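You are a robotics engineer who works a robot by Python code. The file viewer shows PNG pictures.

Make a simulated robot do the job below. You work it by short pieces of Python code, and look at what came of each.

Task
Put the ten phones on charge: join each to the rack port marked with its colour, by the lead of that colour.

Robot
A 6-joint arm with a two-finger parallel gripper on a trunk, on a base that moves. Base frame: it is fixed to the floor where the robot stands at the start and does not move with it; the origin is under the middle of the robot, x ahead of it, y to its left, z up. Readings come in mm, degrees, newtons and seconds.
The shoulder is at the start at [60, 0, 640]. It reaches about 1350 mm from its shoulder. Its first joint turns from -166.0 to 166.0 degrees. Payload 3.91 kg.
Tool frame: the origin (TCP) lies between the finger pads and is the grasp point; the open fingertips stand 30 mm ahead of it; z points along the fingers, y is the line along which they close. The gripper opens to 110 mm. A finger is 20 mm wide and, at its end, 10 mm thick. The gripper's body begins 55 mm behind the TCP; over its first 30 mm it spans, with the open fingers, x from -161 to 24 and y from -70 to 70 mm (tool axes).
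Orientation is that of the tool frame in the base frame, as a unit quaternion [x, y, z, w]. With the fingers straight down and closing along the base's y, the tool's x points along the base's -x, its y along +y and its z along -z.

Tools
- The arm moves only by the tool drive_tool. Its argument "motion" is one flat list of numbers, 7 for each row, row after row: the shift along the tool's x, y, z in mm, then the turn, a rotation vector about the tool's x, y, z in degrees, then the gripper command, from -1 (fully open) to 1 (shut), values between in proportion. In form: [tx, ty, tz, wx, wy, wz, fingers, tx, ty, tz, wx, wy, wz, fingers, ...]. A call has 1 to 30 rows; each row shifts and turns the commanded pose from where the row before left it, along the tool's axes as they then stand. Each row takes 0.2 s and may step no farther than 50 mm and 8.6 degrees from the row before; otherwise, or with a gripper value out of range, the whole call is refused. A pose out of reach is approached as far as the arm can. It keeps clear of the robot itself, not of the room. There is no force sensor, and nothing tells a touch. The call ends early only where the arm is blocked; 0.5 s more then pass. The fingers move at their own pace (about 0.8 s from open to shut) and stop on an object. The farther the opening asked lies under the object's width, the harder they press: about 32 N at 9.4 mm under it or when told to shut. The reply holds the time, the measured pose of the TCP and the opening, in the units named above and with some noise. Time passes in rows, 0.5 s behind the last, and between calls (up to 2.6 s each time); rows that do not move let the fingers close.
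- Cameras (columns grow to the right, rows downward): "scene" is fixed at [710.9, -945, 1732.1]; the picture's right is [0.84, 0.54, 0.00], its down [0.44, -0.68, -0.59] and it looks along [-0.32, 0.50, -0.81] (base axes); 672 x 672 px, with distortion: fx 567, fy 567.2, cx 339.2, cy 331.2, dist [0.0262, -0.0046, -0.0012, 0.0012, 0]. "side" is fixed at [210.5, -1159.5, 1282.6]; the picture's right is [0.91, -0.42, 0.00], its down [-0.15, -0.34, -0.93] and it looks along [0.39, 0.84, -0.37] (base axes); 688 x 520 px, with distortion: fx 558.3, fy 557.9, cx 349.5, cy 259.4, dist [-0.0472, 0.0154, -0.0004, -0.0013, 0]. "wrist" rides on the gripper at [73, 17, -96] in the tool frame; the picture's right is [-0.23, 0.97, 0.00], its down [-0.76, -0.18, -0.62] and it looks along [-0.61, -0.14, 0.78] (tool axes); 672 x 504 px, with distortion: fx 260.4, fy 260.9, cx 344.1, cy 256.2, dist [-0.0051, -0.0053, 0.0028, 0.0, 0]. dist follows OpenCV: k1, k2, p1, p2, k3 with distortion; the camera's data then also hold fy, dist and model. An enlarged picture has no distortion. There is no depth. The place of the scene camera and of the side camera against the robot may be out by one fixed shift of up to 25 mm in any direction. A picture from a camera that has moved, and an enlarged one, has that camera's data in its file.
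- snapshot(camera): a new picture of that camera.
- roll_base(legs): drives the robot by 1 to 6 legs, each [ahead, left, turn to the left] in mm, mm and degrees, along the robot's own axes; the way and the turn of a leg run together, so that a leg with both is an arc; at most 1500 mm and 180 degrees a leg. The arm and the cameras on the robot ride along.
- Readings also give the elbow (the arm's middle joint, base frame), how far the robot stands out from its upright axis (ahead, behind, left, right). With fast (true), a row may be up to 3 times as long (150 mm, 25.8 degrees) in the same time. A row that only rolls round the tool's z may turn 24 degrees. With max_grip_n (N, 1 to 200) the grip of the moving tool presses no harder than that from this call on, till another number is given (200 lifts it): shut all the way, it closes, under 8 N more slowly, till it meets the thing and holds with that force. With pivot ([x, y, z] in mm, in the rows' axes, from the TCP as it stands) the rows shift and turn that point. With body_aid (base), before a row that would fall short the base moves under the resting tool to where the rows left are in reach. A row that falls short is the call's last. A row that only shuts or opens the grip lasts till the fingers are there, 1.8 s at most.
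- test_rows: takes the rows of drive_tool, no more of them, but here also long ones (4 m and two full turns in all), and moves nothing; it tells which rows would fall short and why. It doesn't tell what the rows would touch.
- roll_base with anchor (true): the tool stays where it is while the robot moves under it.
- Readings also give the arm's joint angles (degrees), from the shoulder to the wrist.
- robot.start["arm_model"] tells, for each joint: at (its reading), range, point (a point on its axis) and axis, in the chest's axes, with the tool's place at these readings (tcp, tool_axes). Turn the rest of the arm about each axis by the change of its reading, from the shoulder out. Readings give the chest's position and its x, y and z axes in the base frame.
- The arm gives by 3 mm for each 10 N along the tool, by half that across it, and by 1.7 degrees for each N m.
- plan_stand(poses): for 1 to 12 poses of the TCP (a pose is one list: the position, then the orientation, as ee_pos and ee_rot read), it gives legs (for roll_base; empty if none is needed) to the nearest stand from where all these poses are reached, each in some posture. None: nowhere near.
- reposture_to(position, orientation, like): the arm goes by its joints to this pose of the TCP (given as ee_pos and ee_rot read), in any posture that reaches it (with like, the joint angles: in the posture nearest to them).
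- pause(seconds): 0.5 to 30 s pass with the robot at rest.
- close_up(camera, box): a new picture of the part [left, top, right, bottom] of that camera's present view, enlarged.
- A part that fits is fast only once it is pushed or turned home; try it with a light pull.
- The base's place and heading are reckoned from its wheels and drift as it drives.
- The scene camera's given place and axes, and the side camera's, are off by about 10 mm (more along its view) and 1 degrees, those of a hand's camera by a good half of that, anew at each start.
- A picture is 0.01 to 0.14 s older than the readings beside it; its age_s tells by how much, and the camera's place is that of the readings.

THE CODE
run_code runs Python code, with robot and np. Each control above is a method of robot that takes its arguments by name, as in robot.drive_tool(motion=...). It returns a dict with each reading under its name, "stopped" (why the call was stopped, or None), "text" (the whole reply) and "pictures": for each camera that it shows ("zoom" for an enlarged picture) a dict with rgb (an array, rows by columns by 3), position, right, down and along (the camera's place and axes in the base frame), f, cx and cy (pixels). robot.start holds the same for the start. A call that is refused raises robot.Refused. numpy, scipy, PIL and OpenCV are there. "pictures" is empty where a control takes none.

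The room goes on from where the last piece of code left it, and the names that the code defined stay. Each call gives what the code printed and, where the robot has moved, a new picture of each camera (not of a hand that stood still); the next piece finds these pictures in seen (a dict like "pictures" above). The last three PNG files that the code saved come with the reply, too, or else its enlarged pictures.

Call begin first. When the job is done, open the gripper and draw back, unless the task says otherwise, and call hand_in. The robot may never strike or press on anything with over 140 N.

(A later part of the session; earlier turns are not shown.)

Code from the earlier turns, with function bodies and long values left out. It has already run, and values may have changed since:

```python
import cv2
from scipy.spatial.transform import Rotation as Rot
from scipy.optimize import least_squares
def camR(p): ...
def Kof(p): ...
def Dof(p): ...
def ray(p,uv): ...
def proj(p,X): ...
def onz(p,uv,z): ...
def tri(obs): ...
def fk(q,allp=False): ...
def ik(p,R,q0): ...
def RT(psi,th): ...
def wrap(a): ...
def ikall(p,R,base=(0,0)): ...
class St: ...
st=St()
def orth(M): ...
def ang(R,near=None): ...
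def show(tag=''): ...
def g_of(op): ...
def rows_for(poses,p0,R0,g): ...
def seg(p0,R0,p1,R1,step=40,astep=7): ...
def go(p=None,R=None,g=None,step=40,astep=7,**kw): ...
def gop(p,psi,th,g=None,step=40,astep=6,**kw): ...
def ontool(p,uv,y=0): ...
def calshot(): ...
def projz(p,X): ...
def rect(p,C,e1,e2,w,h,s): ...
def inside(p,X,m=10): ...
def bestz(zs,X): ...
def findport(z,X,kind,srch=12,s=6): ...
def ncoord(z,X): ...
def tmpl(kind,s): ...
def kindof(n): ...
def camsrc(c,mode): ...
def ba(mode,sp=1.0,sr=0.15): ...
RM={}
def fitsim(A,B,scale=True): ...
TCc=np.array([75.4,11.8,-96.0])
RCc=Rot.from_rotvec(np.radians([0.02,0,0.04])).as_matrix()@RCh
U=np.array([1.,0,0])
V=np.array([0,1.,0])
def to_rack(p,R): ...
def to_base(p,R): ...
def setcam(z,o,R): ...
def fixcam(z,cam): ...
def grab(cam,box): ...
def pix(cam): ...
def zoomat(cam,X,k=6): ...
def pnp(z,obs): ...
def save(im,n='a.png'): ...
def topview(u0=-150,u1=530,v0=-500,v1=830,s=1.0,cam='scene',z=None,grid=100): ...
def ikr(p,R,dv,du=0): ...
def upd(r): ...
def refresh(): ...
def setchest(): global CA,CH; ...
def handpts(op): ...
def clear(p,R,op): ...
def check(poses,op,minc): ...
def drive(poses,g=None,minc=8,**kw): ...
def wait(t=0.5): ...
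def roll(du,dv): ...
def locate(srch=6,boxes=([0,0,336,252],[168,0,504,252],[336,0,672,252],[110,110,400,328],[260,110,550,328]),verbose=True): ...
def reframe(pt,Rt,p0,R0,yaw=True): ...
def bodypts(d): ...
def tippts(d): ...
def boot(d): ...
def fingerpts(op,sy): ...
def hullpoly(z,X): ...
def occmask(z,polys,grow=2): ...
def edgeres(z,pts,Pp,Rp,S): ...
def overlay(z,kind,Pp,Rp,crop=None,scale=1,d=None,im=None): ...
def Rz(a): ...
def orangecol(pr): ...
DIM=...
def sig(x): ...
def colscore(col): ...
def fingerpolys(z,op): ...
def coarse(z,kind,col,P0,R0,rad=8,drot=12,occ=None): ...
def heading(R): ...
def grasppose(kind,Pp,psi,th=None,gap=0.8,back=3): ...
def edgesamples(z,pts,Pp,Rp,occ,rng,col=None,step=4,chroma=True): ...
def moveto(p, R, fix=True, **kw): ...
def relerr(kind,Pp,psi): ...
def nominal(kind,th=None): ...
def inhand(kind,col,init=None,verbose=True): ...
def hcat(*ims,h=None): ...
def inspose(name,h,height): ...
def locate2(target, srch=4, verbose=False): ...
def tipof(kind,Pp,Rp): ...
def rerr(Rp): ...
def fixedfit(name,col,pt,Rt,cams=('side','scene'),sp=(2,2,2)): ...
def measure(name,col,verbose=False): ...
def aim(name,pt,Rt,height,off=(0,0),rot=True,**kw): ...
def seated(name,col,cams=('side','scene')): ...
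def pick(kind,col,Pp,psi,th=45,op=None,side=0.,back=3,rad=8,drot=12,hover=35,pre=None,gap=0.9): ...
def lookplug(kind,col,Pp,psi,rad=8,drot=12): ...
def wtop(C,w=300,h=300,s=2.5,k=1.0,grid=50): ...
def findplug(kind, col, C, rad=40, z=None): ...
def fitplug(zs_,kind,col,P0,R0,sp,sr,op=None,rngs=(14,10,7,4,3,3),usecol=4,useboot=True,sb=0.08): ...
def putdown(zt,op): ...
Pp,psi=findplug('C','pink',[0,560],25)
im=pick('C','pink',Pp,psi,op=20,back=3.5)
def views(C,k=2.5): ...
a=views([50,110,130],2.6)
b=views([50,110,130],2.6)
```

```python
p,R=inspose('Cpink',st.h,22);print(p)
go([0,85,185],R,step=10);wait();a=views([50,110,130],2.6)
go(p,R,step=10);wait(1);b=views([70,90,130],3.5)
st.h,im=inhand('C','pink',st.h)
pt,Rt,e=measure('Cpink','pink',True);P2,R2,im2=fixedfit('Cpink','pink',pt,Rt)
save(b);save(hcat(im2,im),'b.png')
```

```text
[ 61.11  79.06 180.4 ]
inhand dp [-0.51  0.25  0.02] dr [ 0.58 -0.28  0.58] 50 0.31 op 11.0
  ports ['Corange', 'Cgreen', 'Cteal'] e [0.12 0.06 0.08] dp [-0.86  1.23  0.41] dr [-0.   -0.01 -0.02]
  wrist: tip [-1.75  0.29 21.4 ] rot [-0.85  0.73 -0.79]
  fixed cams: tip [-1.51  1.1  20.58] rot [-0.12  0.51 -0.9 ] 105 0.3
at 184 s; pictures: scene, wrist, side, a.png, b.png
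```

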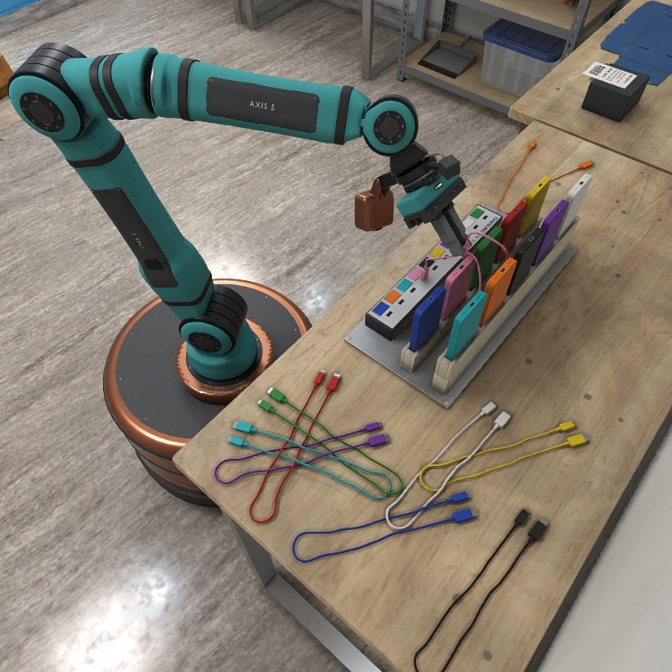

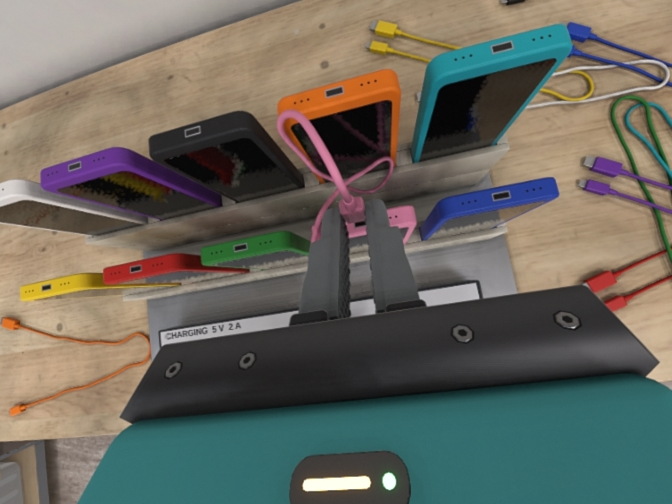

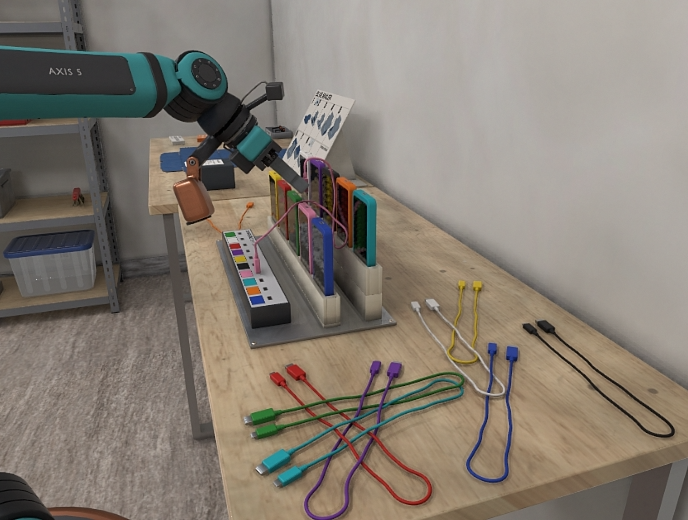

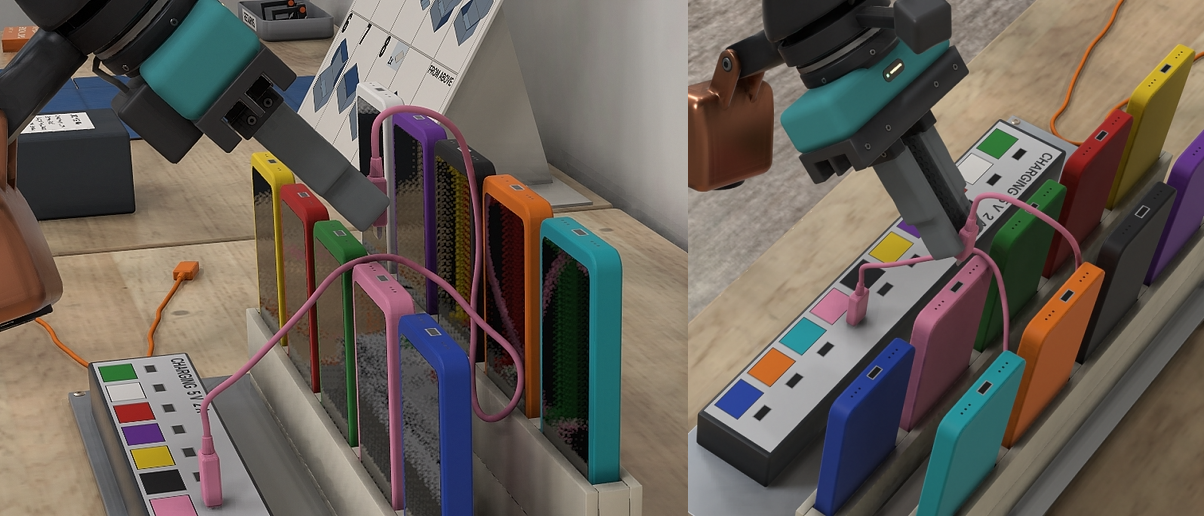

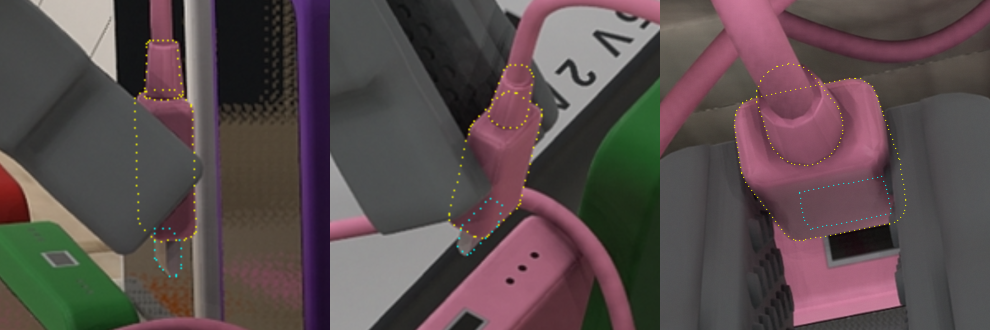

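```python
pt,Rt=locate2('Cpink')
def relcam(z,pt,Rt):
    z=setcam(z,pt+Rt@TCc,RCc@Rt.T);z['tp']=pt;z['tR']=Rt;return z
ims=[]
for n in ('Corange','Cgreen','Cblue','Cblack','Cteal'):
    z=relcam(zoomat('wrist',RM[n],3.5),pt,Rt);ims.append(rect(z,RM[n],-V,-U,80,16,12))
z=zoomat('scene',[-15,19,0],6);ims.append(rect(z,np.array([-18,19,0]),-V,-U,80,50,12))
save(np.vstack(ims))
g=ims[0].astype(float).mean(2);row=g[92:100].mean(0);from scipy.signal import find_peaks
pk=find_peaks(-cv2.GaussianBlur(row[None],(0,0),2)[0],prominence=25)[0];print((479.5-pk)/12)
g=ims[-1].astype(float);b=g[...,2]-g[...,0];m=(b>40);ys,xs=np.nonzero(m);print('square v',19+(479.5-xs.min())/12,19+(479.5-xs.max())/12,'u',-18+(299.5-ys.min())/12,-18+(299.5-ys.max())/12)
```

```text
[ 23.79  19.88  16.04   1.21 -15.96 -20.04 -24.12]
square v 14.958333333333332 -15.375 u -10.125 -30.208333333333336
at 184 s; pictures: a.png
```

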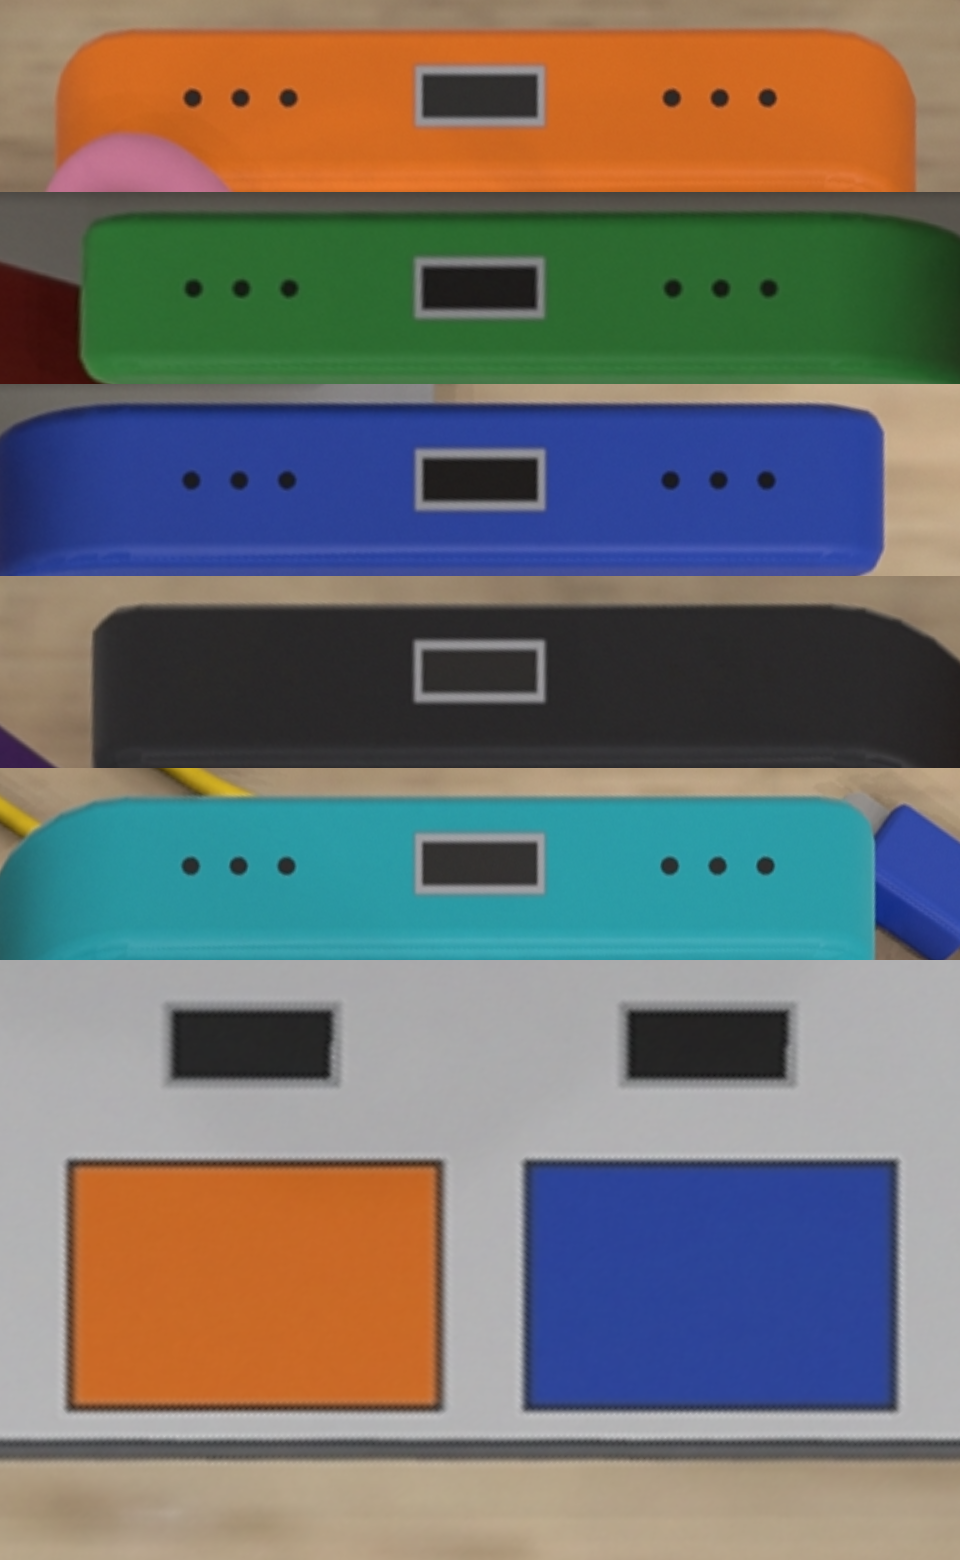

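```python
SQC={'blue':(45,68,152),'orange':(203,105,42),'teal':(32,140,150),'pink':(200,120,155),'black':(32,32,32),'yellow':(200,170,40),'purple':(105,50,145),'red':(170,40,38),'white':(190,190,190),'green':(45,120,50)}
PHG={'blue':.55,'orange':.75,'teal':.8,'pink':1.05,'black':.05,'yellow':.9,'purple':.45,'red':.4,'white':1.3,'green':.35}
def mk(w,h,s):
    a=(np.arange(int(w*s))-(int(w*s)-1)/2)/s;b=(np.arange(int(h*s))-(int(h*s)-1)/2)/s
    return a,b,lambda bw,bh:np.clip((bh/2-abs(b))*s+.5,0,1)[:,None]*np.clip((bw/2-abs(a))*s+.5,0,1)[None,:]
LM={};s=8
for n,X in RM.items():
    c=n[1:]
    if n[0]=='A':
        a,b,box=mk(19,11,s);LM[n]=(X,1-.2*box(14.6,7)-.75*box(13.3,5.8),.95)
        a,b,box=mk(35,24,s);T=np.array([172,172,174.])*(1-box(31,20.8))[...,None]+50*(box(31,20.8)-box(30,19.8))[...,None]+np.array(SQC[c])*box(30,19.8)[...,None]
        LM['S'+c]=(X+[-20.2,0,0],T,.9 if c!='white' else .7)
    else:
        a,b,box=mk(13,7.4,s);bg=PHG[c];LM[n]=(X,bg+(1-bg)*box(10.9,5.2)-box(9.6,3.8),.8)
        if c!='black':
            a,b,box=mk(13,5,s);T=1-sum(np.clip((.75-np.hypot(a[None]-k,b[:,None]))*s+.5,0,1) for k in(-4,0,4))
            for sg in(-1,1): LM['D%s%d'%(c,sg)]=(X+[0,20*sg,0.15],T,.8)
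LM={n:(X,cv2.GaussianBlur(T.astype(np.float32),(0,0),1.2),t) for n,(X,T,t) in LM.items()}
def findlm(z,n,srch=3.5,s=8):
    X,T,_=LM[n];im=rect(z,X,-V,-U,T.shape[1]/s+2*srch,T.shape[0]/s+2*srch,s).astype(np.float32);g=im if T.ndim==3 else im.mean(2)
    M=cv2.matchTemplate(g,T,cv2.TM_CCOEFF_NORMED);_,mx,_,(i,j)=cv2.minMaxLoc(M)
    if not(0<i<M.shape[1]-1 and 0<j<M.shape[0]-1): return None,0
    di=.5*(M[j,i-1]-M[j,i+1])/(M[j,i-1]-2*M[j,i]+M[j,i+1]);dj=.5*(M[j-1,i]-M[j+1,i])/(M[j-1,i]-2*M[j,i]+M[j+1,i])
    return X-V*(i+di-(M.shape[1]-1)/2)/s-U*(j+dj-(M.shape[0]-1)/2)/s,mx
def locate2(target,srch=4,verbose=False,nmax=12):
    refresh();f=st.w;m=occmask(f,fingerpolys(f,st.op)+[np.array([[110,420],[160,340],[590,280],[672,370],[672,504],[60,504]])],0);obs=[];nn=[];zc=[]
    for n in sorted([n for n in LM if n not in st.used and inside(f,LM[n][0],20)],key=lambda n:np.linalg.norm(LM[n][0]-RM[target])):
        X,T,thr=LM[n];cs=projz(f,X+np.array([[a*T.shape[0]/20,b*T.shape[1]/18,0] for a in(-1,1) for b in(-1,0,1)])).astype(int)
        if any(not(0<=x<672 and 0<=y<504) or m[y,x] for x,y in cs): continue
        cs=X+np.array([[a*(T.shape[0]/16+srch),b*(T.shape[1]/16+srch),0] for a in(-1,1) for b in(-1,1)])
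        z=next((z for z in zc if all(inside(z,c,3) for c in cs)),None)
        if z is None:
            uv=projz(f,X);w,h=672/3.2,504/3.2;l=np.clip(uv[0]-w/2,0,672-w);t=np.clip(uv[1]-h/2,0,504-h);z=grab('wrist',[l,t,l+w,t+h]);zc.append(z)
        Y,sc=findlm(z,n,srch)
        if sc>thr: obs.append((X,ncoord(z,Y)));nn.append(n)
        if len(obs)>=nmax: break
    if len(obs)<3: raise RuntimeError('few landmarks %s'%nn)
    o0=f['position'];R0=camR(f)
    while True:
        X=np.array([o[0] for o in obs]);n_=np.array([o[1] for o in obs])
        def F(x):
            c=(X-o0-x[:3])@(R0@Rot.from_rotvec(np.radians(x[3:])).as_matrix().T).T
            return np.r_[((c[:,:2]/c[:,2:]-n_)/0.0006).ravel(),x[:3]/4,x[3:]/0.12]
        s_=least_squares(F,np.zeros(6),loss='soft_l1');e=np.linalg.norm(s_.fun[:-6].reshape(-1,2),axis=1)
        if e.max()<2.5 or len(obs)<=3: break
        k=e.argmax();obs.pop(k);nn.pop(k)
    R=R0@Rot.from_rotvec(np.radians(s_.x[3:])).as_matrix().T;Rt=R.T@RCc;pt=o0+s_.x[:3]-Rt@TCc
    if verbose or e.max()>2.5 or len(nn)<5: print('  marks',nn,'e',e,'dp',pt-st.p,'dr',s_.x[3:])
    return pt,Rt
def refine(name,col,cams=('side','scene'),pr=None):
    kind=name[0];pt,Rt=locate2(name);hp,hR=st.h0;Pp=pt+Rt@hp;Rp=Rt@hR
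    zs_=[relcam(zoomat('wrist',st.p+st.R@hp,6),pt,Rt)];zs_[0]['extra']=fingerpolys(zs_[0],st.op)
    for cam in cams:
        z=zoomat(cam,Pp,6);z['extra']=fingerpolys(dict(z,tp=pt,tR=Rt),st.op)[2:];zs_.append(z)
    P2,R2,info=fitplug(zs_,kind,col,Pp,Rp,np.array([2,.1,.7]),np.array([.15,1.0,.15]),None,rngs=(12,8,6,4,3,3))
    st.h=(Rt.T@(P2-pt),Rt.T@R2);print('  refine x',info['x'],info['ns'],info['med'])
    return pt,Rt,np.hstack([overlay(z,kind,P2,R2,crop=330 if k==0 else 150,scale=1 if k==0 else 2.2) for k,z in enumerate(zs_)])
p0,R0=grasppose('C',np.zeros(3),0,45,.9,3.5);st.h0=(-R0.T@p0+R0.T@np.array([.65,.03,-.29]),R0.T)
locate2('Cpink',verbose=True)
pt,Rt,im=refine('Cpink','pink');pt,Rt,e=measure('Cpink','pink')
for hgt in (7,2.5):
    aim('Cpink',pt,Rt,hgt,step=8,minc=0);wait()
    pt,Rt,e=measure('Cpink','pink');P2,R2,im2=fixedfit('Cpink','pink',pt,Rt)
save(im);save(im2,'b.png')
```

```text
marks ['Dblue1', 'Dgreen-1', 'Corange', 'Dorange-1', 'Dorange1', 'Cblue', 'Cgreen', 'Dteal1', 'Dblue-1', 'Dgreen1', 'Cblack'] e [0.17 0.71 1.85 1.05 1.25 2.04 1.04 1.   0.05 1.12 2.2 ] dp [-0.88  1.26  0.68] dr [-0.05 -0.   -0.03]
  refine x [-0.81  0.04  0.17  0.09 -0.15 -0.05  0.11  0.02  0.11] [51, 53, 53] 0.51
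  wrist: tip [-1.49  0.67 20.82] rot [-0.27  0.61 -0.3 ]
  wrist: tip [0.11 0.41 6.72] rot [0.13 0.12 0.19]
  fixed cams: tip [-0.11  0.33  6.81] rot [0.01 0.59 0.16] 97 0.2
  wrist: tip [-0.21 -1.07  3.03] rot [ 0.06 -0.33 -0.26]
  fixed cams: tip [-0.19 -0.7   2.85] rot [ 0.39 -0.39 -0.22] 86 0.31
at 187 s; pictures: scene, wrist, side, a.png, b.png
```

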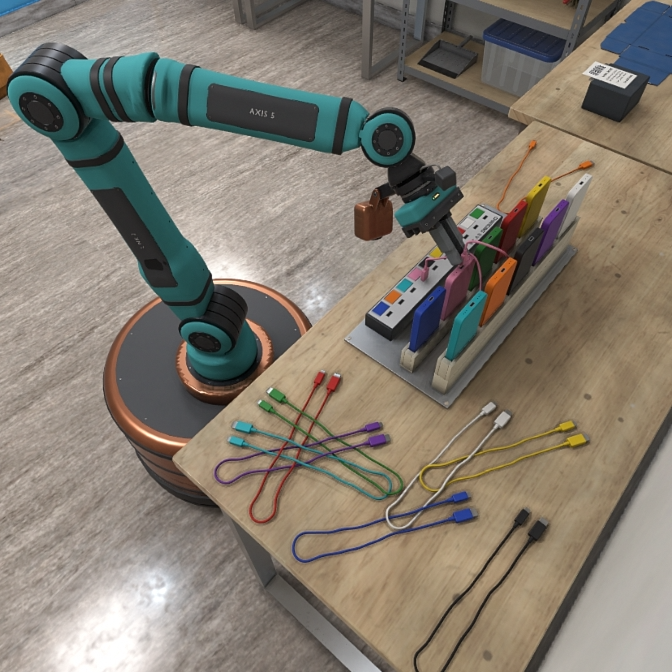

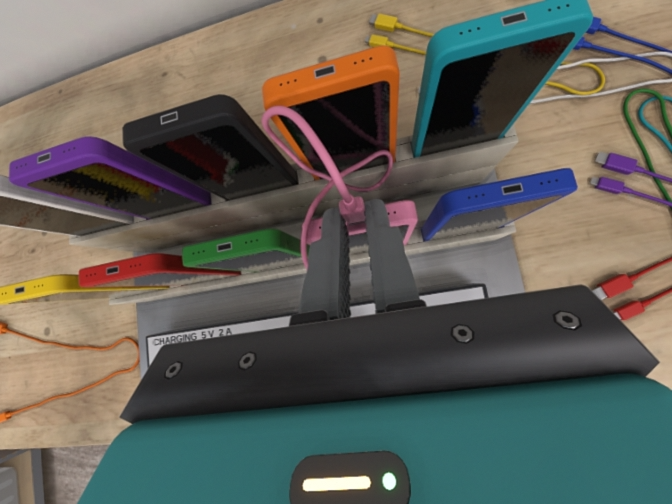

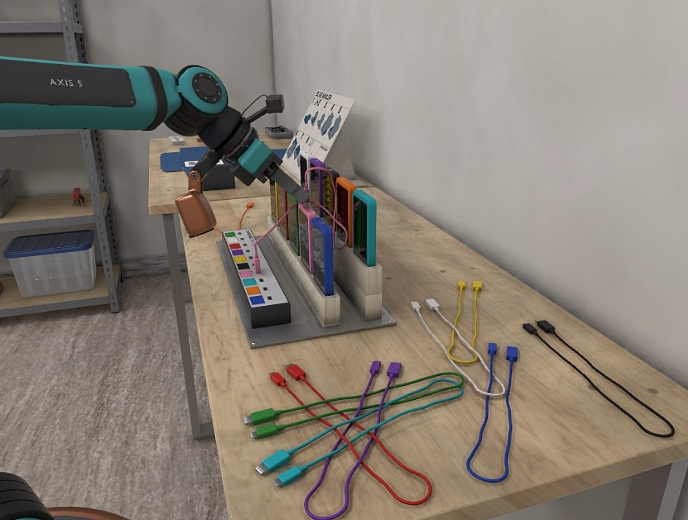

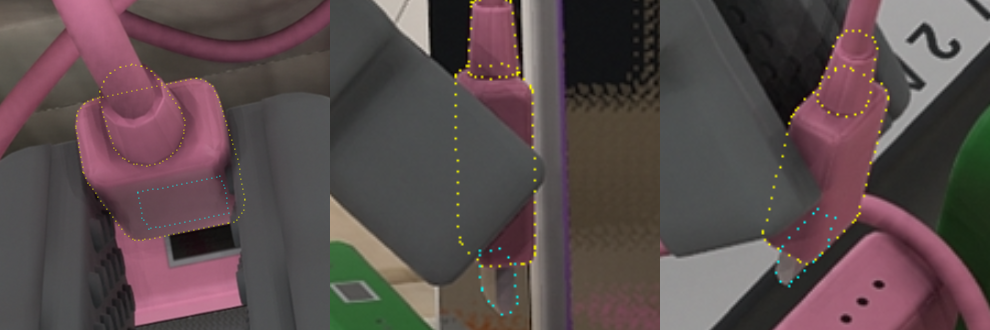

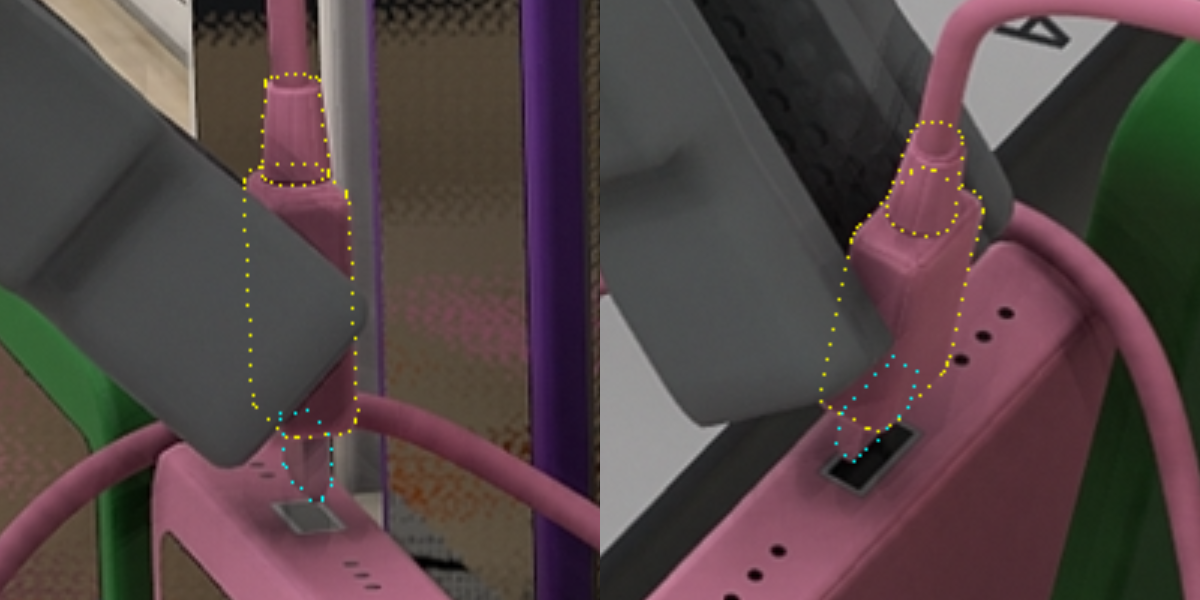

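```python
def centre(name,col,hgt=2.0,tol=0.45,off=(0,0)):
    for it in range(8):
        pt,Rt,e=measure(name,col);d=e[:2]-off
        if abs(d[0])<tol and abs(d[1])<tol+0.1 and abs(e[2]-hgt)<1.2: return e
        go(st.cp+np.r_[-0.7*d,hgt-e[2]],step=4,minc=-4);wait()
    raise RuntimeError('not centred')
def press(name,col,e,maxlag=8.0):
    tl=DIM[name[0]]['tl'];z0=st.cp[2]-e[2];st.z0=z0
    def to(d): go([st.cp[0],st.cp[1],z0+d],step=2,minc=-16);wait();print('cmd %.1f'%d,end='');return measure(name,col)[2]
    e=to(-3)
    if e[2]>-0.9:
        to(2.5);raise RuntimeError('did not enter')
    d=-tl-1;e=to(d)
    while True:
        d-=2.5;last=e[2];e=to(d)
        if (e[2]<-tl+0.9 and last-e[2]<0.3) or e[2]-d>maxlag: break
    st.depth=e[2];st.dmax=d
    return e
e=centre('Cpink','pink');e=press('Cpink','pink',e)
pt,Rt=locate2('Cpink');P2,R2,im2=fixedfit('Cpink','pink',pt,Rt);save(im2)
```

```text
wrist: tip [-0.21 -1.07  3.03] rot [ 0.06 -0.33 -0.26]
  wrist: tip [0.15 0.01 1.83] rot [ 0.06 -0.36 -0.26]
cmd -3.0  wrist: tip [ 0.04 -0.05 -0.76] rot [ 0.07 -0.65 -0.22]
cmd 2.5  wrist: tip [ 0.07 -0.14  2.47] rot [ 0.05 -0.32 -0.27]
Traceback (most recent call last):
  File "code44", line 19, in <module>
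    e=centre('Cpink','pink');e=press('Cpink','pink',e)
                               ~~~~~^^^^^^^^^^^^^^^^^^
  File "code44", line 12, in press
    to(2.5);raise RuntimeError('did not enter')
            ^^^^^^^^^^^^^^^^^^^^^^^^^^^^^^^^^^^
RuntimeError: did not enter
at 190 s; pictures: scene, wrist, side, 804_zoom.png, 805_zoom.png, 806_zoom.png
```

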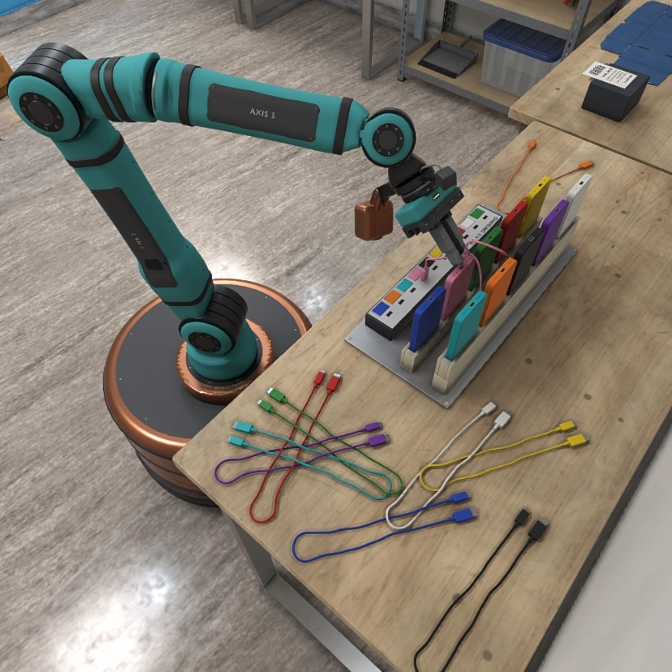

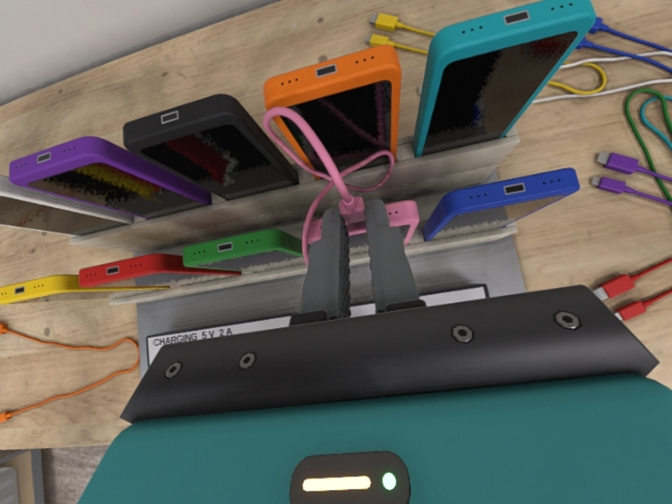

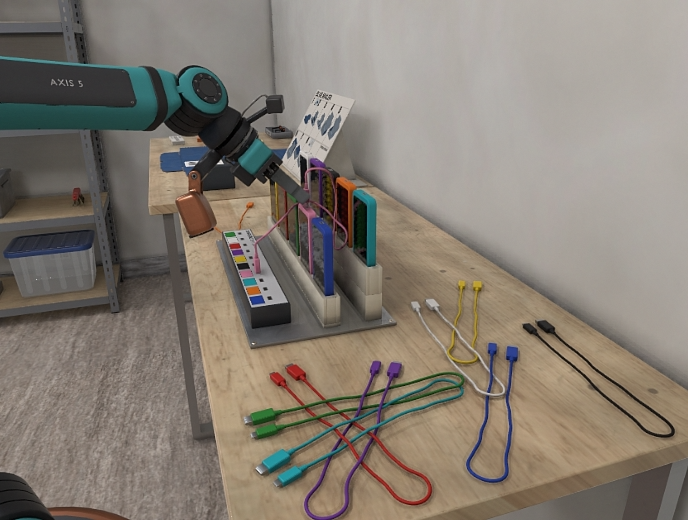

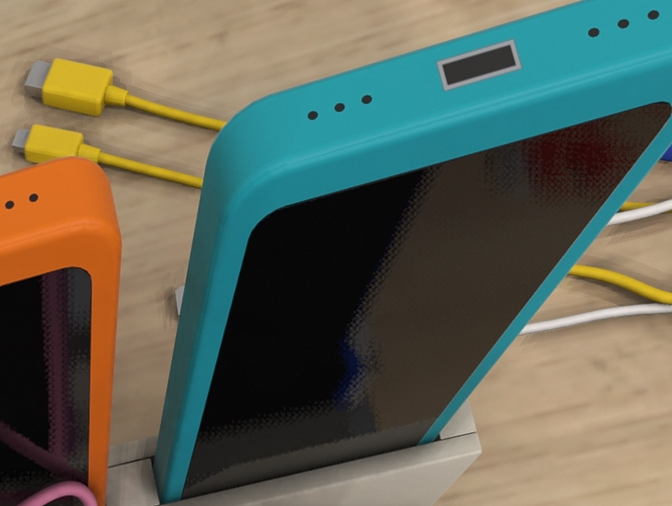

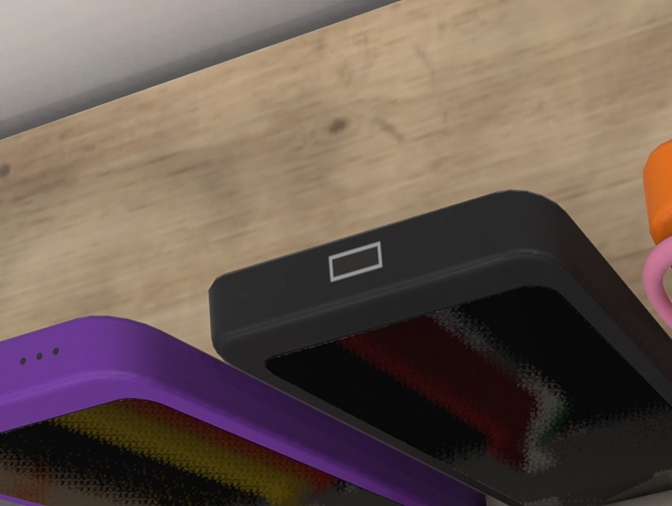

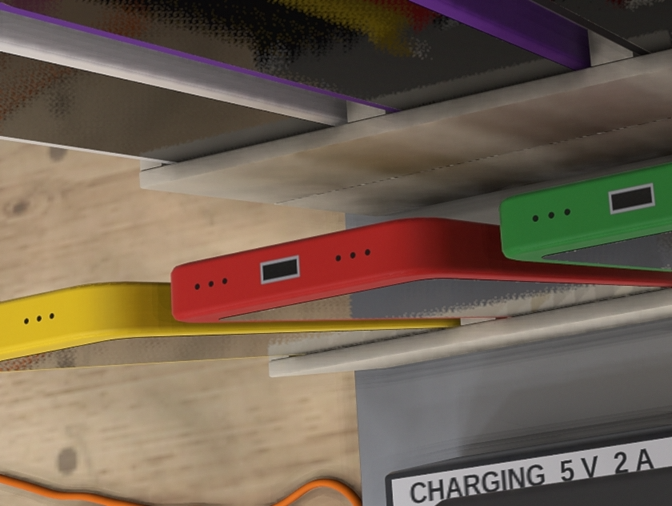

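```python
e=centre('Cpink','pink');z0=st.cp[2]-e[2]
def to(d,name='Cpink',col='pink'): go([st.cp[0],st.cp[1],z0+d],step=2,minc=-16);wait();print('cmd %.1f'%d,end='');return measure(name,col)
ims=[]
for d in(-3,-5.5):
    pt,Rt,e=to(d);P2,R2,im2=fixedfit('Cpink','pink',pt,Rt)
z=zoomat('scene',RM['Cpink'],6);zz=zoomat('side',RM['Cpink'],6)
def cropat(z,X,w,k): 
    c=projz(z,np.array(X,float));return cv2.warpAffine(z['rgb'],np.array([[k,0,w*k/2-c[0]*k],[0,k,w*k/2-c[1]*k]],float),(int(w*k),int(w*k)),flags=cv2.INTER_CUBIC)
save(np.hstack([cropat(zz,RM['Cpink'],100,5),cropat(z,RM['Cpink'],100,5)]))
```

```text
wrist: tip [ 0.07 -0.14  2.47] rot [ 0.05 -0.32 -0.27]
cmd -3.0  wrist: tip [ 0.57  0.3  -0.86] rot [ 0.02 -0.59 -0.24]
  fixed cams: tip [ 0.44  0.02 -0.98] rot [-0.49 -0.51 -0.33] 93 0.23
cmd -5.5  wrist: tip [ 0.56  0.13 -2.07] rot [ 0.12 -0.78 -0.16]
  fixed cams: tip [ 0.39 -0.02 -2.32] rot [-0.33 -0.65 -0.28] 87 0.21
at 193 s; pictures: scene, wrist, side, a.png
```

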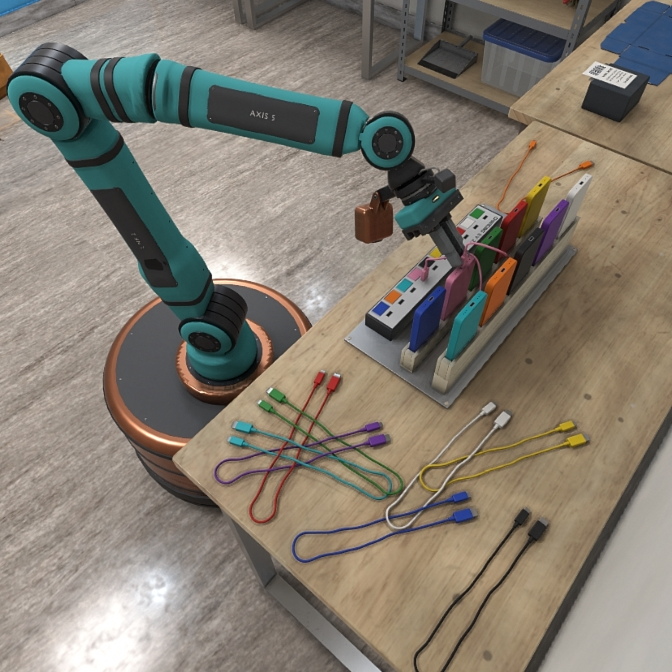

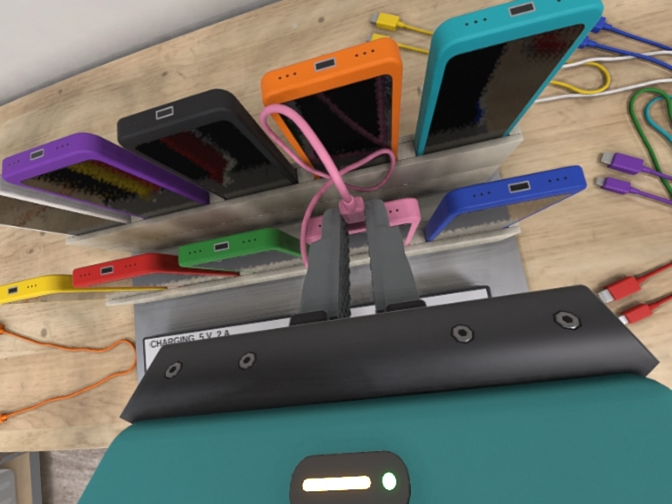

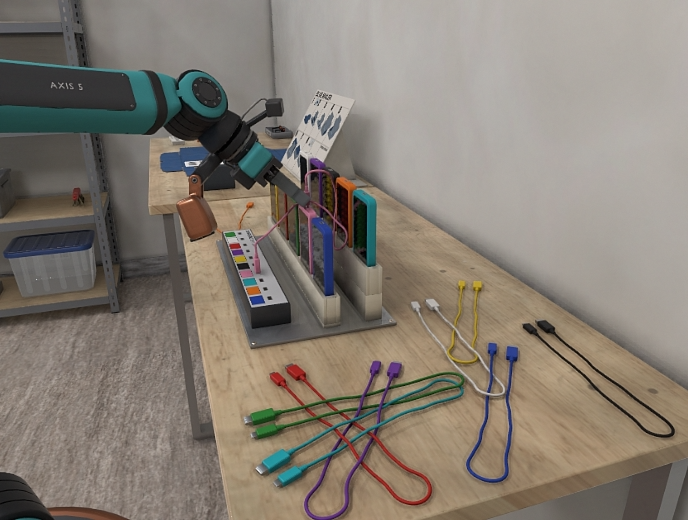

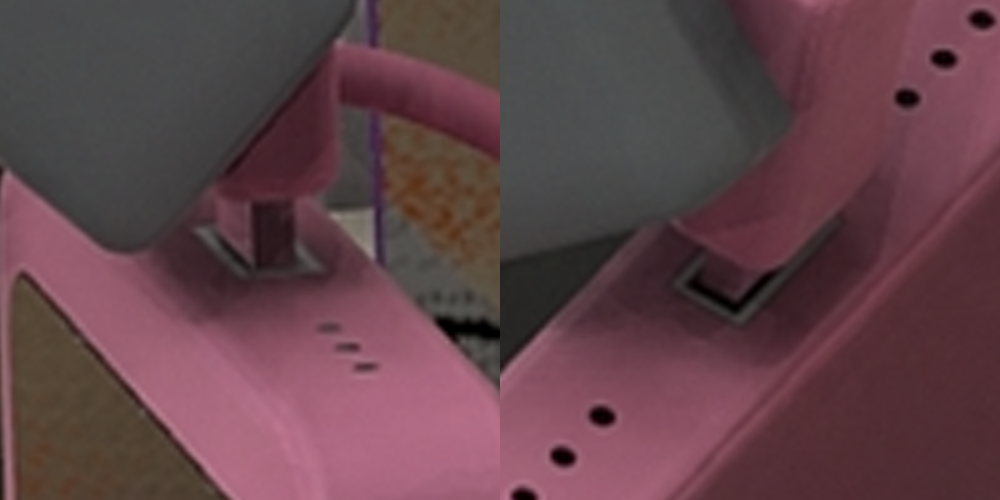

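```python
for d in(-8,-10.5,-12.5,-14):
    pt,Rt,e=to(d)
    if e[2]-d>7: break
P2,R2,im2=fixedfit('Cpink','pink',pt,Rt)
z=zoomat('scene',RM['Cpink'],6);zz=zoomat('side',RM['Cpink'],6)
save(np.hstack([cropat(zz,RM['Cpink'],100,4),cropat(z,RM['Cpink'],100,4)]))
```

```text
cmd -8.0  wrist: tip [-0.04  0.08 -3.13] rot [ 0.13 -1.07 -0.14]
cmd -10.5  wrist: tip [-0.07 -0.17 -6.45] rot [ 0.11 -0.95 -0.16]
cmd -12.5  wrist: tip [-0.16 -0.14 -6.52] rot [ 0.16 -1.22 -0.19]
cmd -14.0  wrist: tip [-0.04 -0.13 -6.57] rot [ 0.15 -1.38 -0.23]
  fixed cams: tip [-0.19 -0.15 -6.68] rot [-0.16 -1.14 -0.46] 96 0.35
at 197 s; pictures: scene, wrist, side, a.png
```

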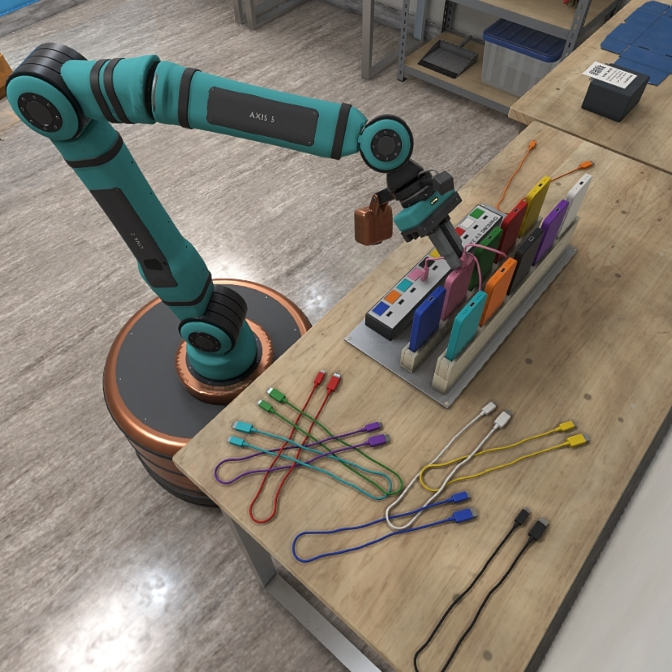

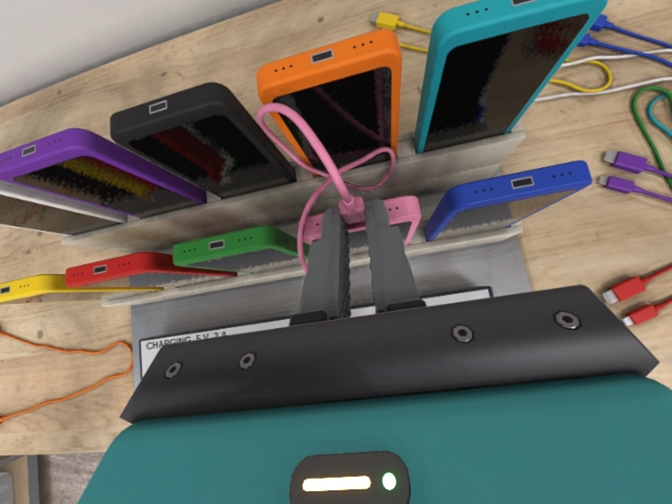

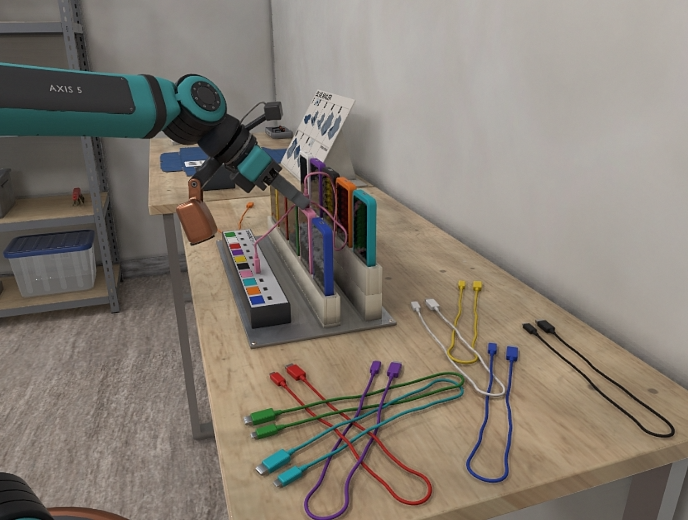

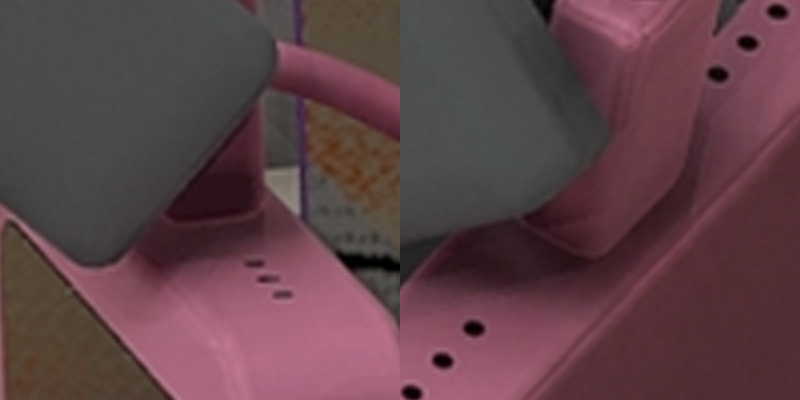

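```python
def press(name,col,e,maxlag=8.5):
    tl=DIM[name[0]]['tl'];st.z0=st.cp[2]-e[2]
    e=zto(-5,name,col)
    if e[2]>-1.3:
        zto(2.5,name,col);raise RuntimeError('did not enter')
    d=-tl-3;e=zto(d,name,col)
    while True:
        d-=2;last=e[2];e=zto(d,name,col)
        if (e[2]<-tl+1.2 and last-e[2]<0.3) or e[2]-d>maxlag: break
    st.depth=e[2];st.dmax=d
    if not(e[2]<-tl+1.2 and last-e[2]<0.3): raise RuntimeError('not home')
    return e
def zto(d,name,col):
    go([st.cp[0],st.cp[1],st.z0+d],step=2,minc=-18);wait();print('cmd %.1f'%d,end='');return measure(name,col)[2]
def letgo(name,col,op=None,back=(-25,0,30)):
    kind=name[0];e=zto(st.depth+1.7,name,col)
    if e[2]-st.depth>1.0: raise RuntimeError('came out')
    go([st.cp[0],st.cp[1],st.z0+st.depth-4],step=3,minc=-18);go([st.cp[0],st.cp[1],st.z0+st.depth-0.7],step=3,minc=-18)
    go(g=g_of(op or DIM[kind]['W']+7),minc=-18);wait()
    go(st.cp+[-12,0,8],step=5,minc=-18);go(st.cp+back,step=15,minc=0);wait();st.used.add(name)
    return seated(name,col)
st.z0=z0;st.depth=e[2]
im=letgo('Cpink','pink');save(im)
gop([-30,130,260],180,-40);wait();save(views([70,110,90],3),'b.png')
```

```text
cmd -4.9  wrist: tip [ 0.46  0.3  -5.35] rot [ 0.04 -0.22 -0.26]
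Traceback (most recent call last):
  File "code47", line 23, in <module>
    im=letgo('Cpink','pink');save(im)
  File "code47", line 17, in letgo
    if e[2]-st.depth>1.0: raise RuntimeError('came out')
                          ^^^^^^^^^^^^^^^^^^^^^^^^^^^^^^
RuntimeError: came out
at 199 s; pictures: scene, wrist, side, 894_zoom.png, 895_zoom.png, 896_zoom.png
```

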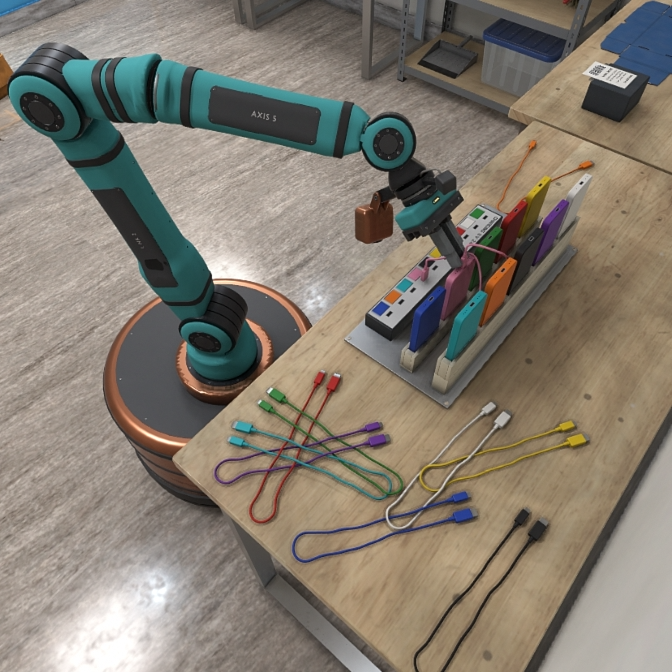

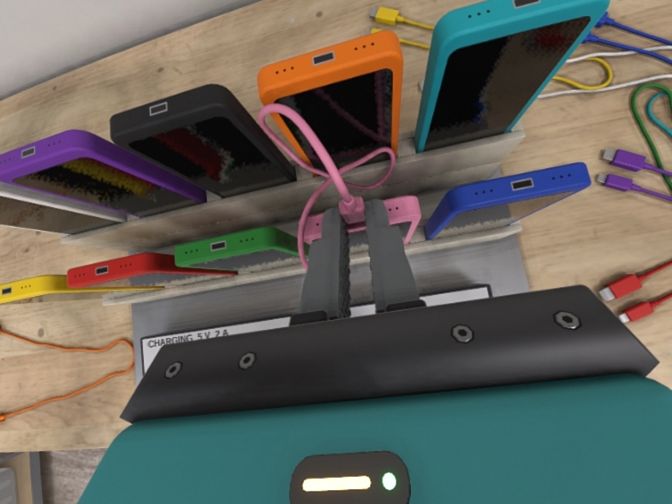

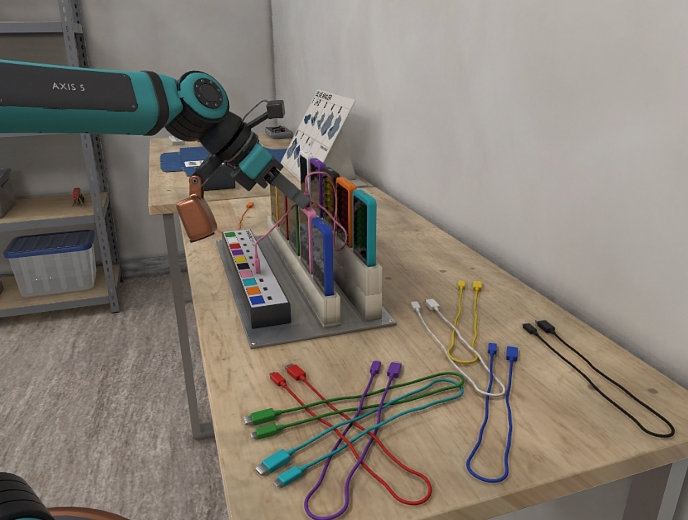

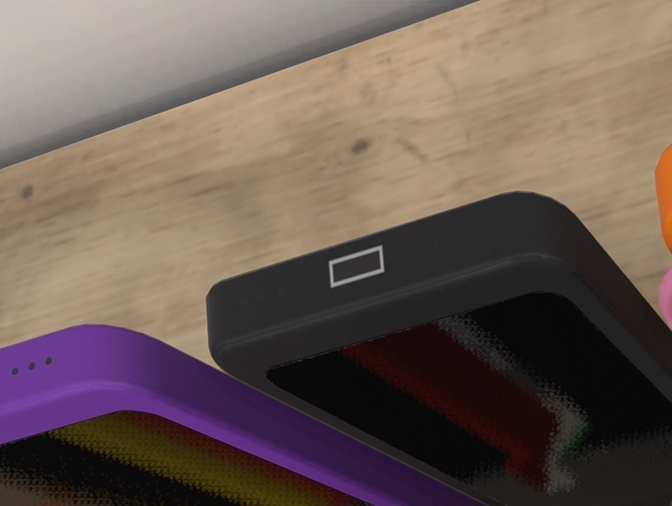

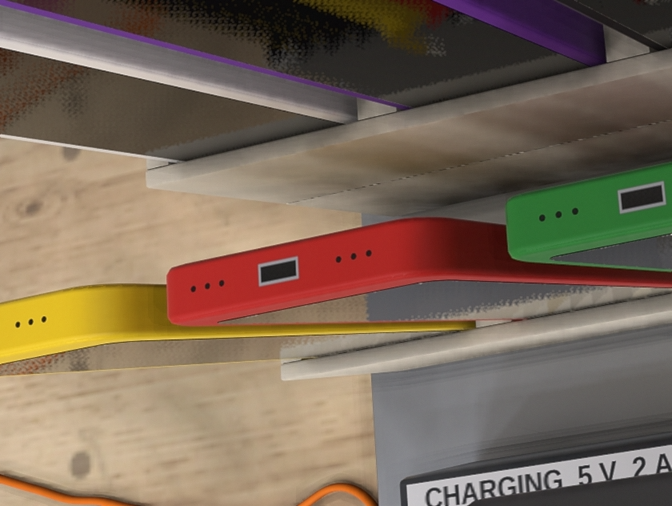

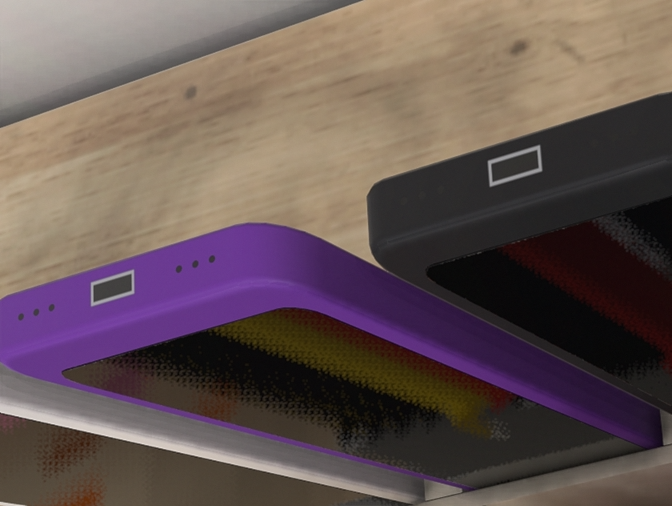

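```python
z=zoomat('scene',RM['Cpink'],6);zz=zoomat('side',RM['Cpink'],6)
save(np.hstack([cropat(zz,RM['Cpink'],100,4),cropat(z,RM['Cpink'],100,4)]))
for n in('Dpink-1','Dpink1','Dblue1'):
    X,sc=findlm(z,n)
    if X is not None: print(n,X-LM[n][0],sc)
o,d=ray(z,projz(z,RM['Cpink']));print('shift per mm up',-d[:2]/d[2])
```

```text
Dpink-1 [-0.04  1.18  0.  ] 0.8425379395484924
Dpink1 [0.07 1.19 0.  ] 0.8262668251991272
Dblue1 [ 0.03 -0.21  0.  ] 0.9892759919166565
shift per mm up [-0.38  0.89]
at 199 s; pictures: a.png
```

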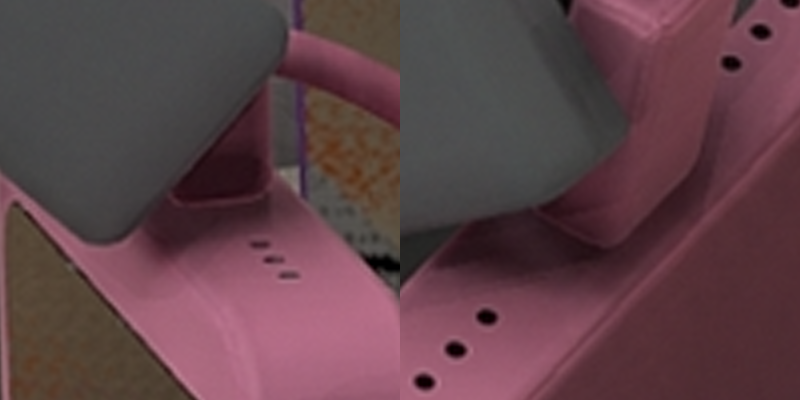

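```python
def blank(): save(np.zeros((8,8,3)))
def letgo(name,col,op=None,back=(-25,0,30),pull=True):
    kind=name[0]
    if pull:
        e=zto(st.depth+1.7,name,col)
        if kind=='A' and e[2]-st.depth>1.0: raise RuntimeError('came out')
        if kind=='C' and col!='black':
            z=zoomat('scene',RM[name],6);o,d=ray(z,projz(z,RM[name]))
            for n in('D%s-1'%col,'D%s1'%col):
                X,sc=findlm(z,n)
                if sc>.7: print('   plug rose %.1f, phone about %.1f'%(e[2]-st.depth,((X-LM[n][0])[1]+0.2)/(-d[1]/d[2])))
    go([st.cp[0],st.cp[1],st.z0+st.depth-5.5],step=3,minc=-18);go([st.cp[0],st.cp[1],st.z0+st.depth-0.9],step=3,minc=-18)
    go(g=g_of(op or DIM[kind]['W']+7),minc=-18);wait()
    go(st.cp+[-12,0,8],step=5,minc=-18);go(st.cp+back,step=15,minc=0);wait();st.used.add(name)
    return seated(name,col)
blank();im=letgo('Cpink','pink',pull=False);save(im)
gop([-30,130,260],180,-40);wait();save(views([70,110,90],3),'b.png')
```

```text
seated? Cpink tip [-0.12 -0.4  -6.86] rot [-0.83 -0.31 -0.01] 157 0.25
at 206 s; pictures: scene, wrist, side, a.png, b.png
```

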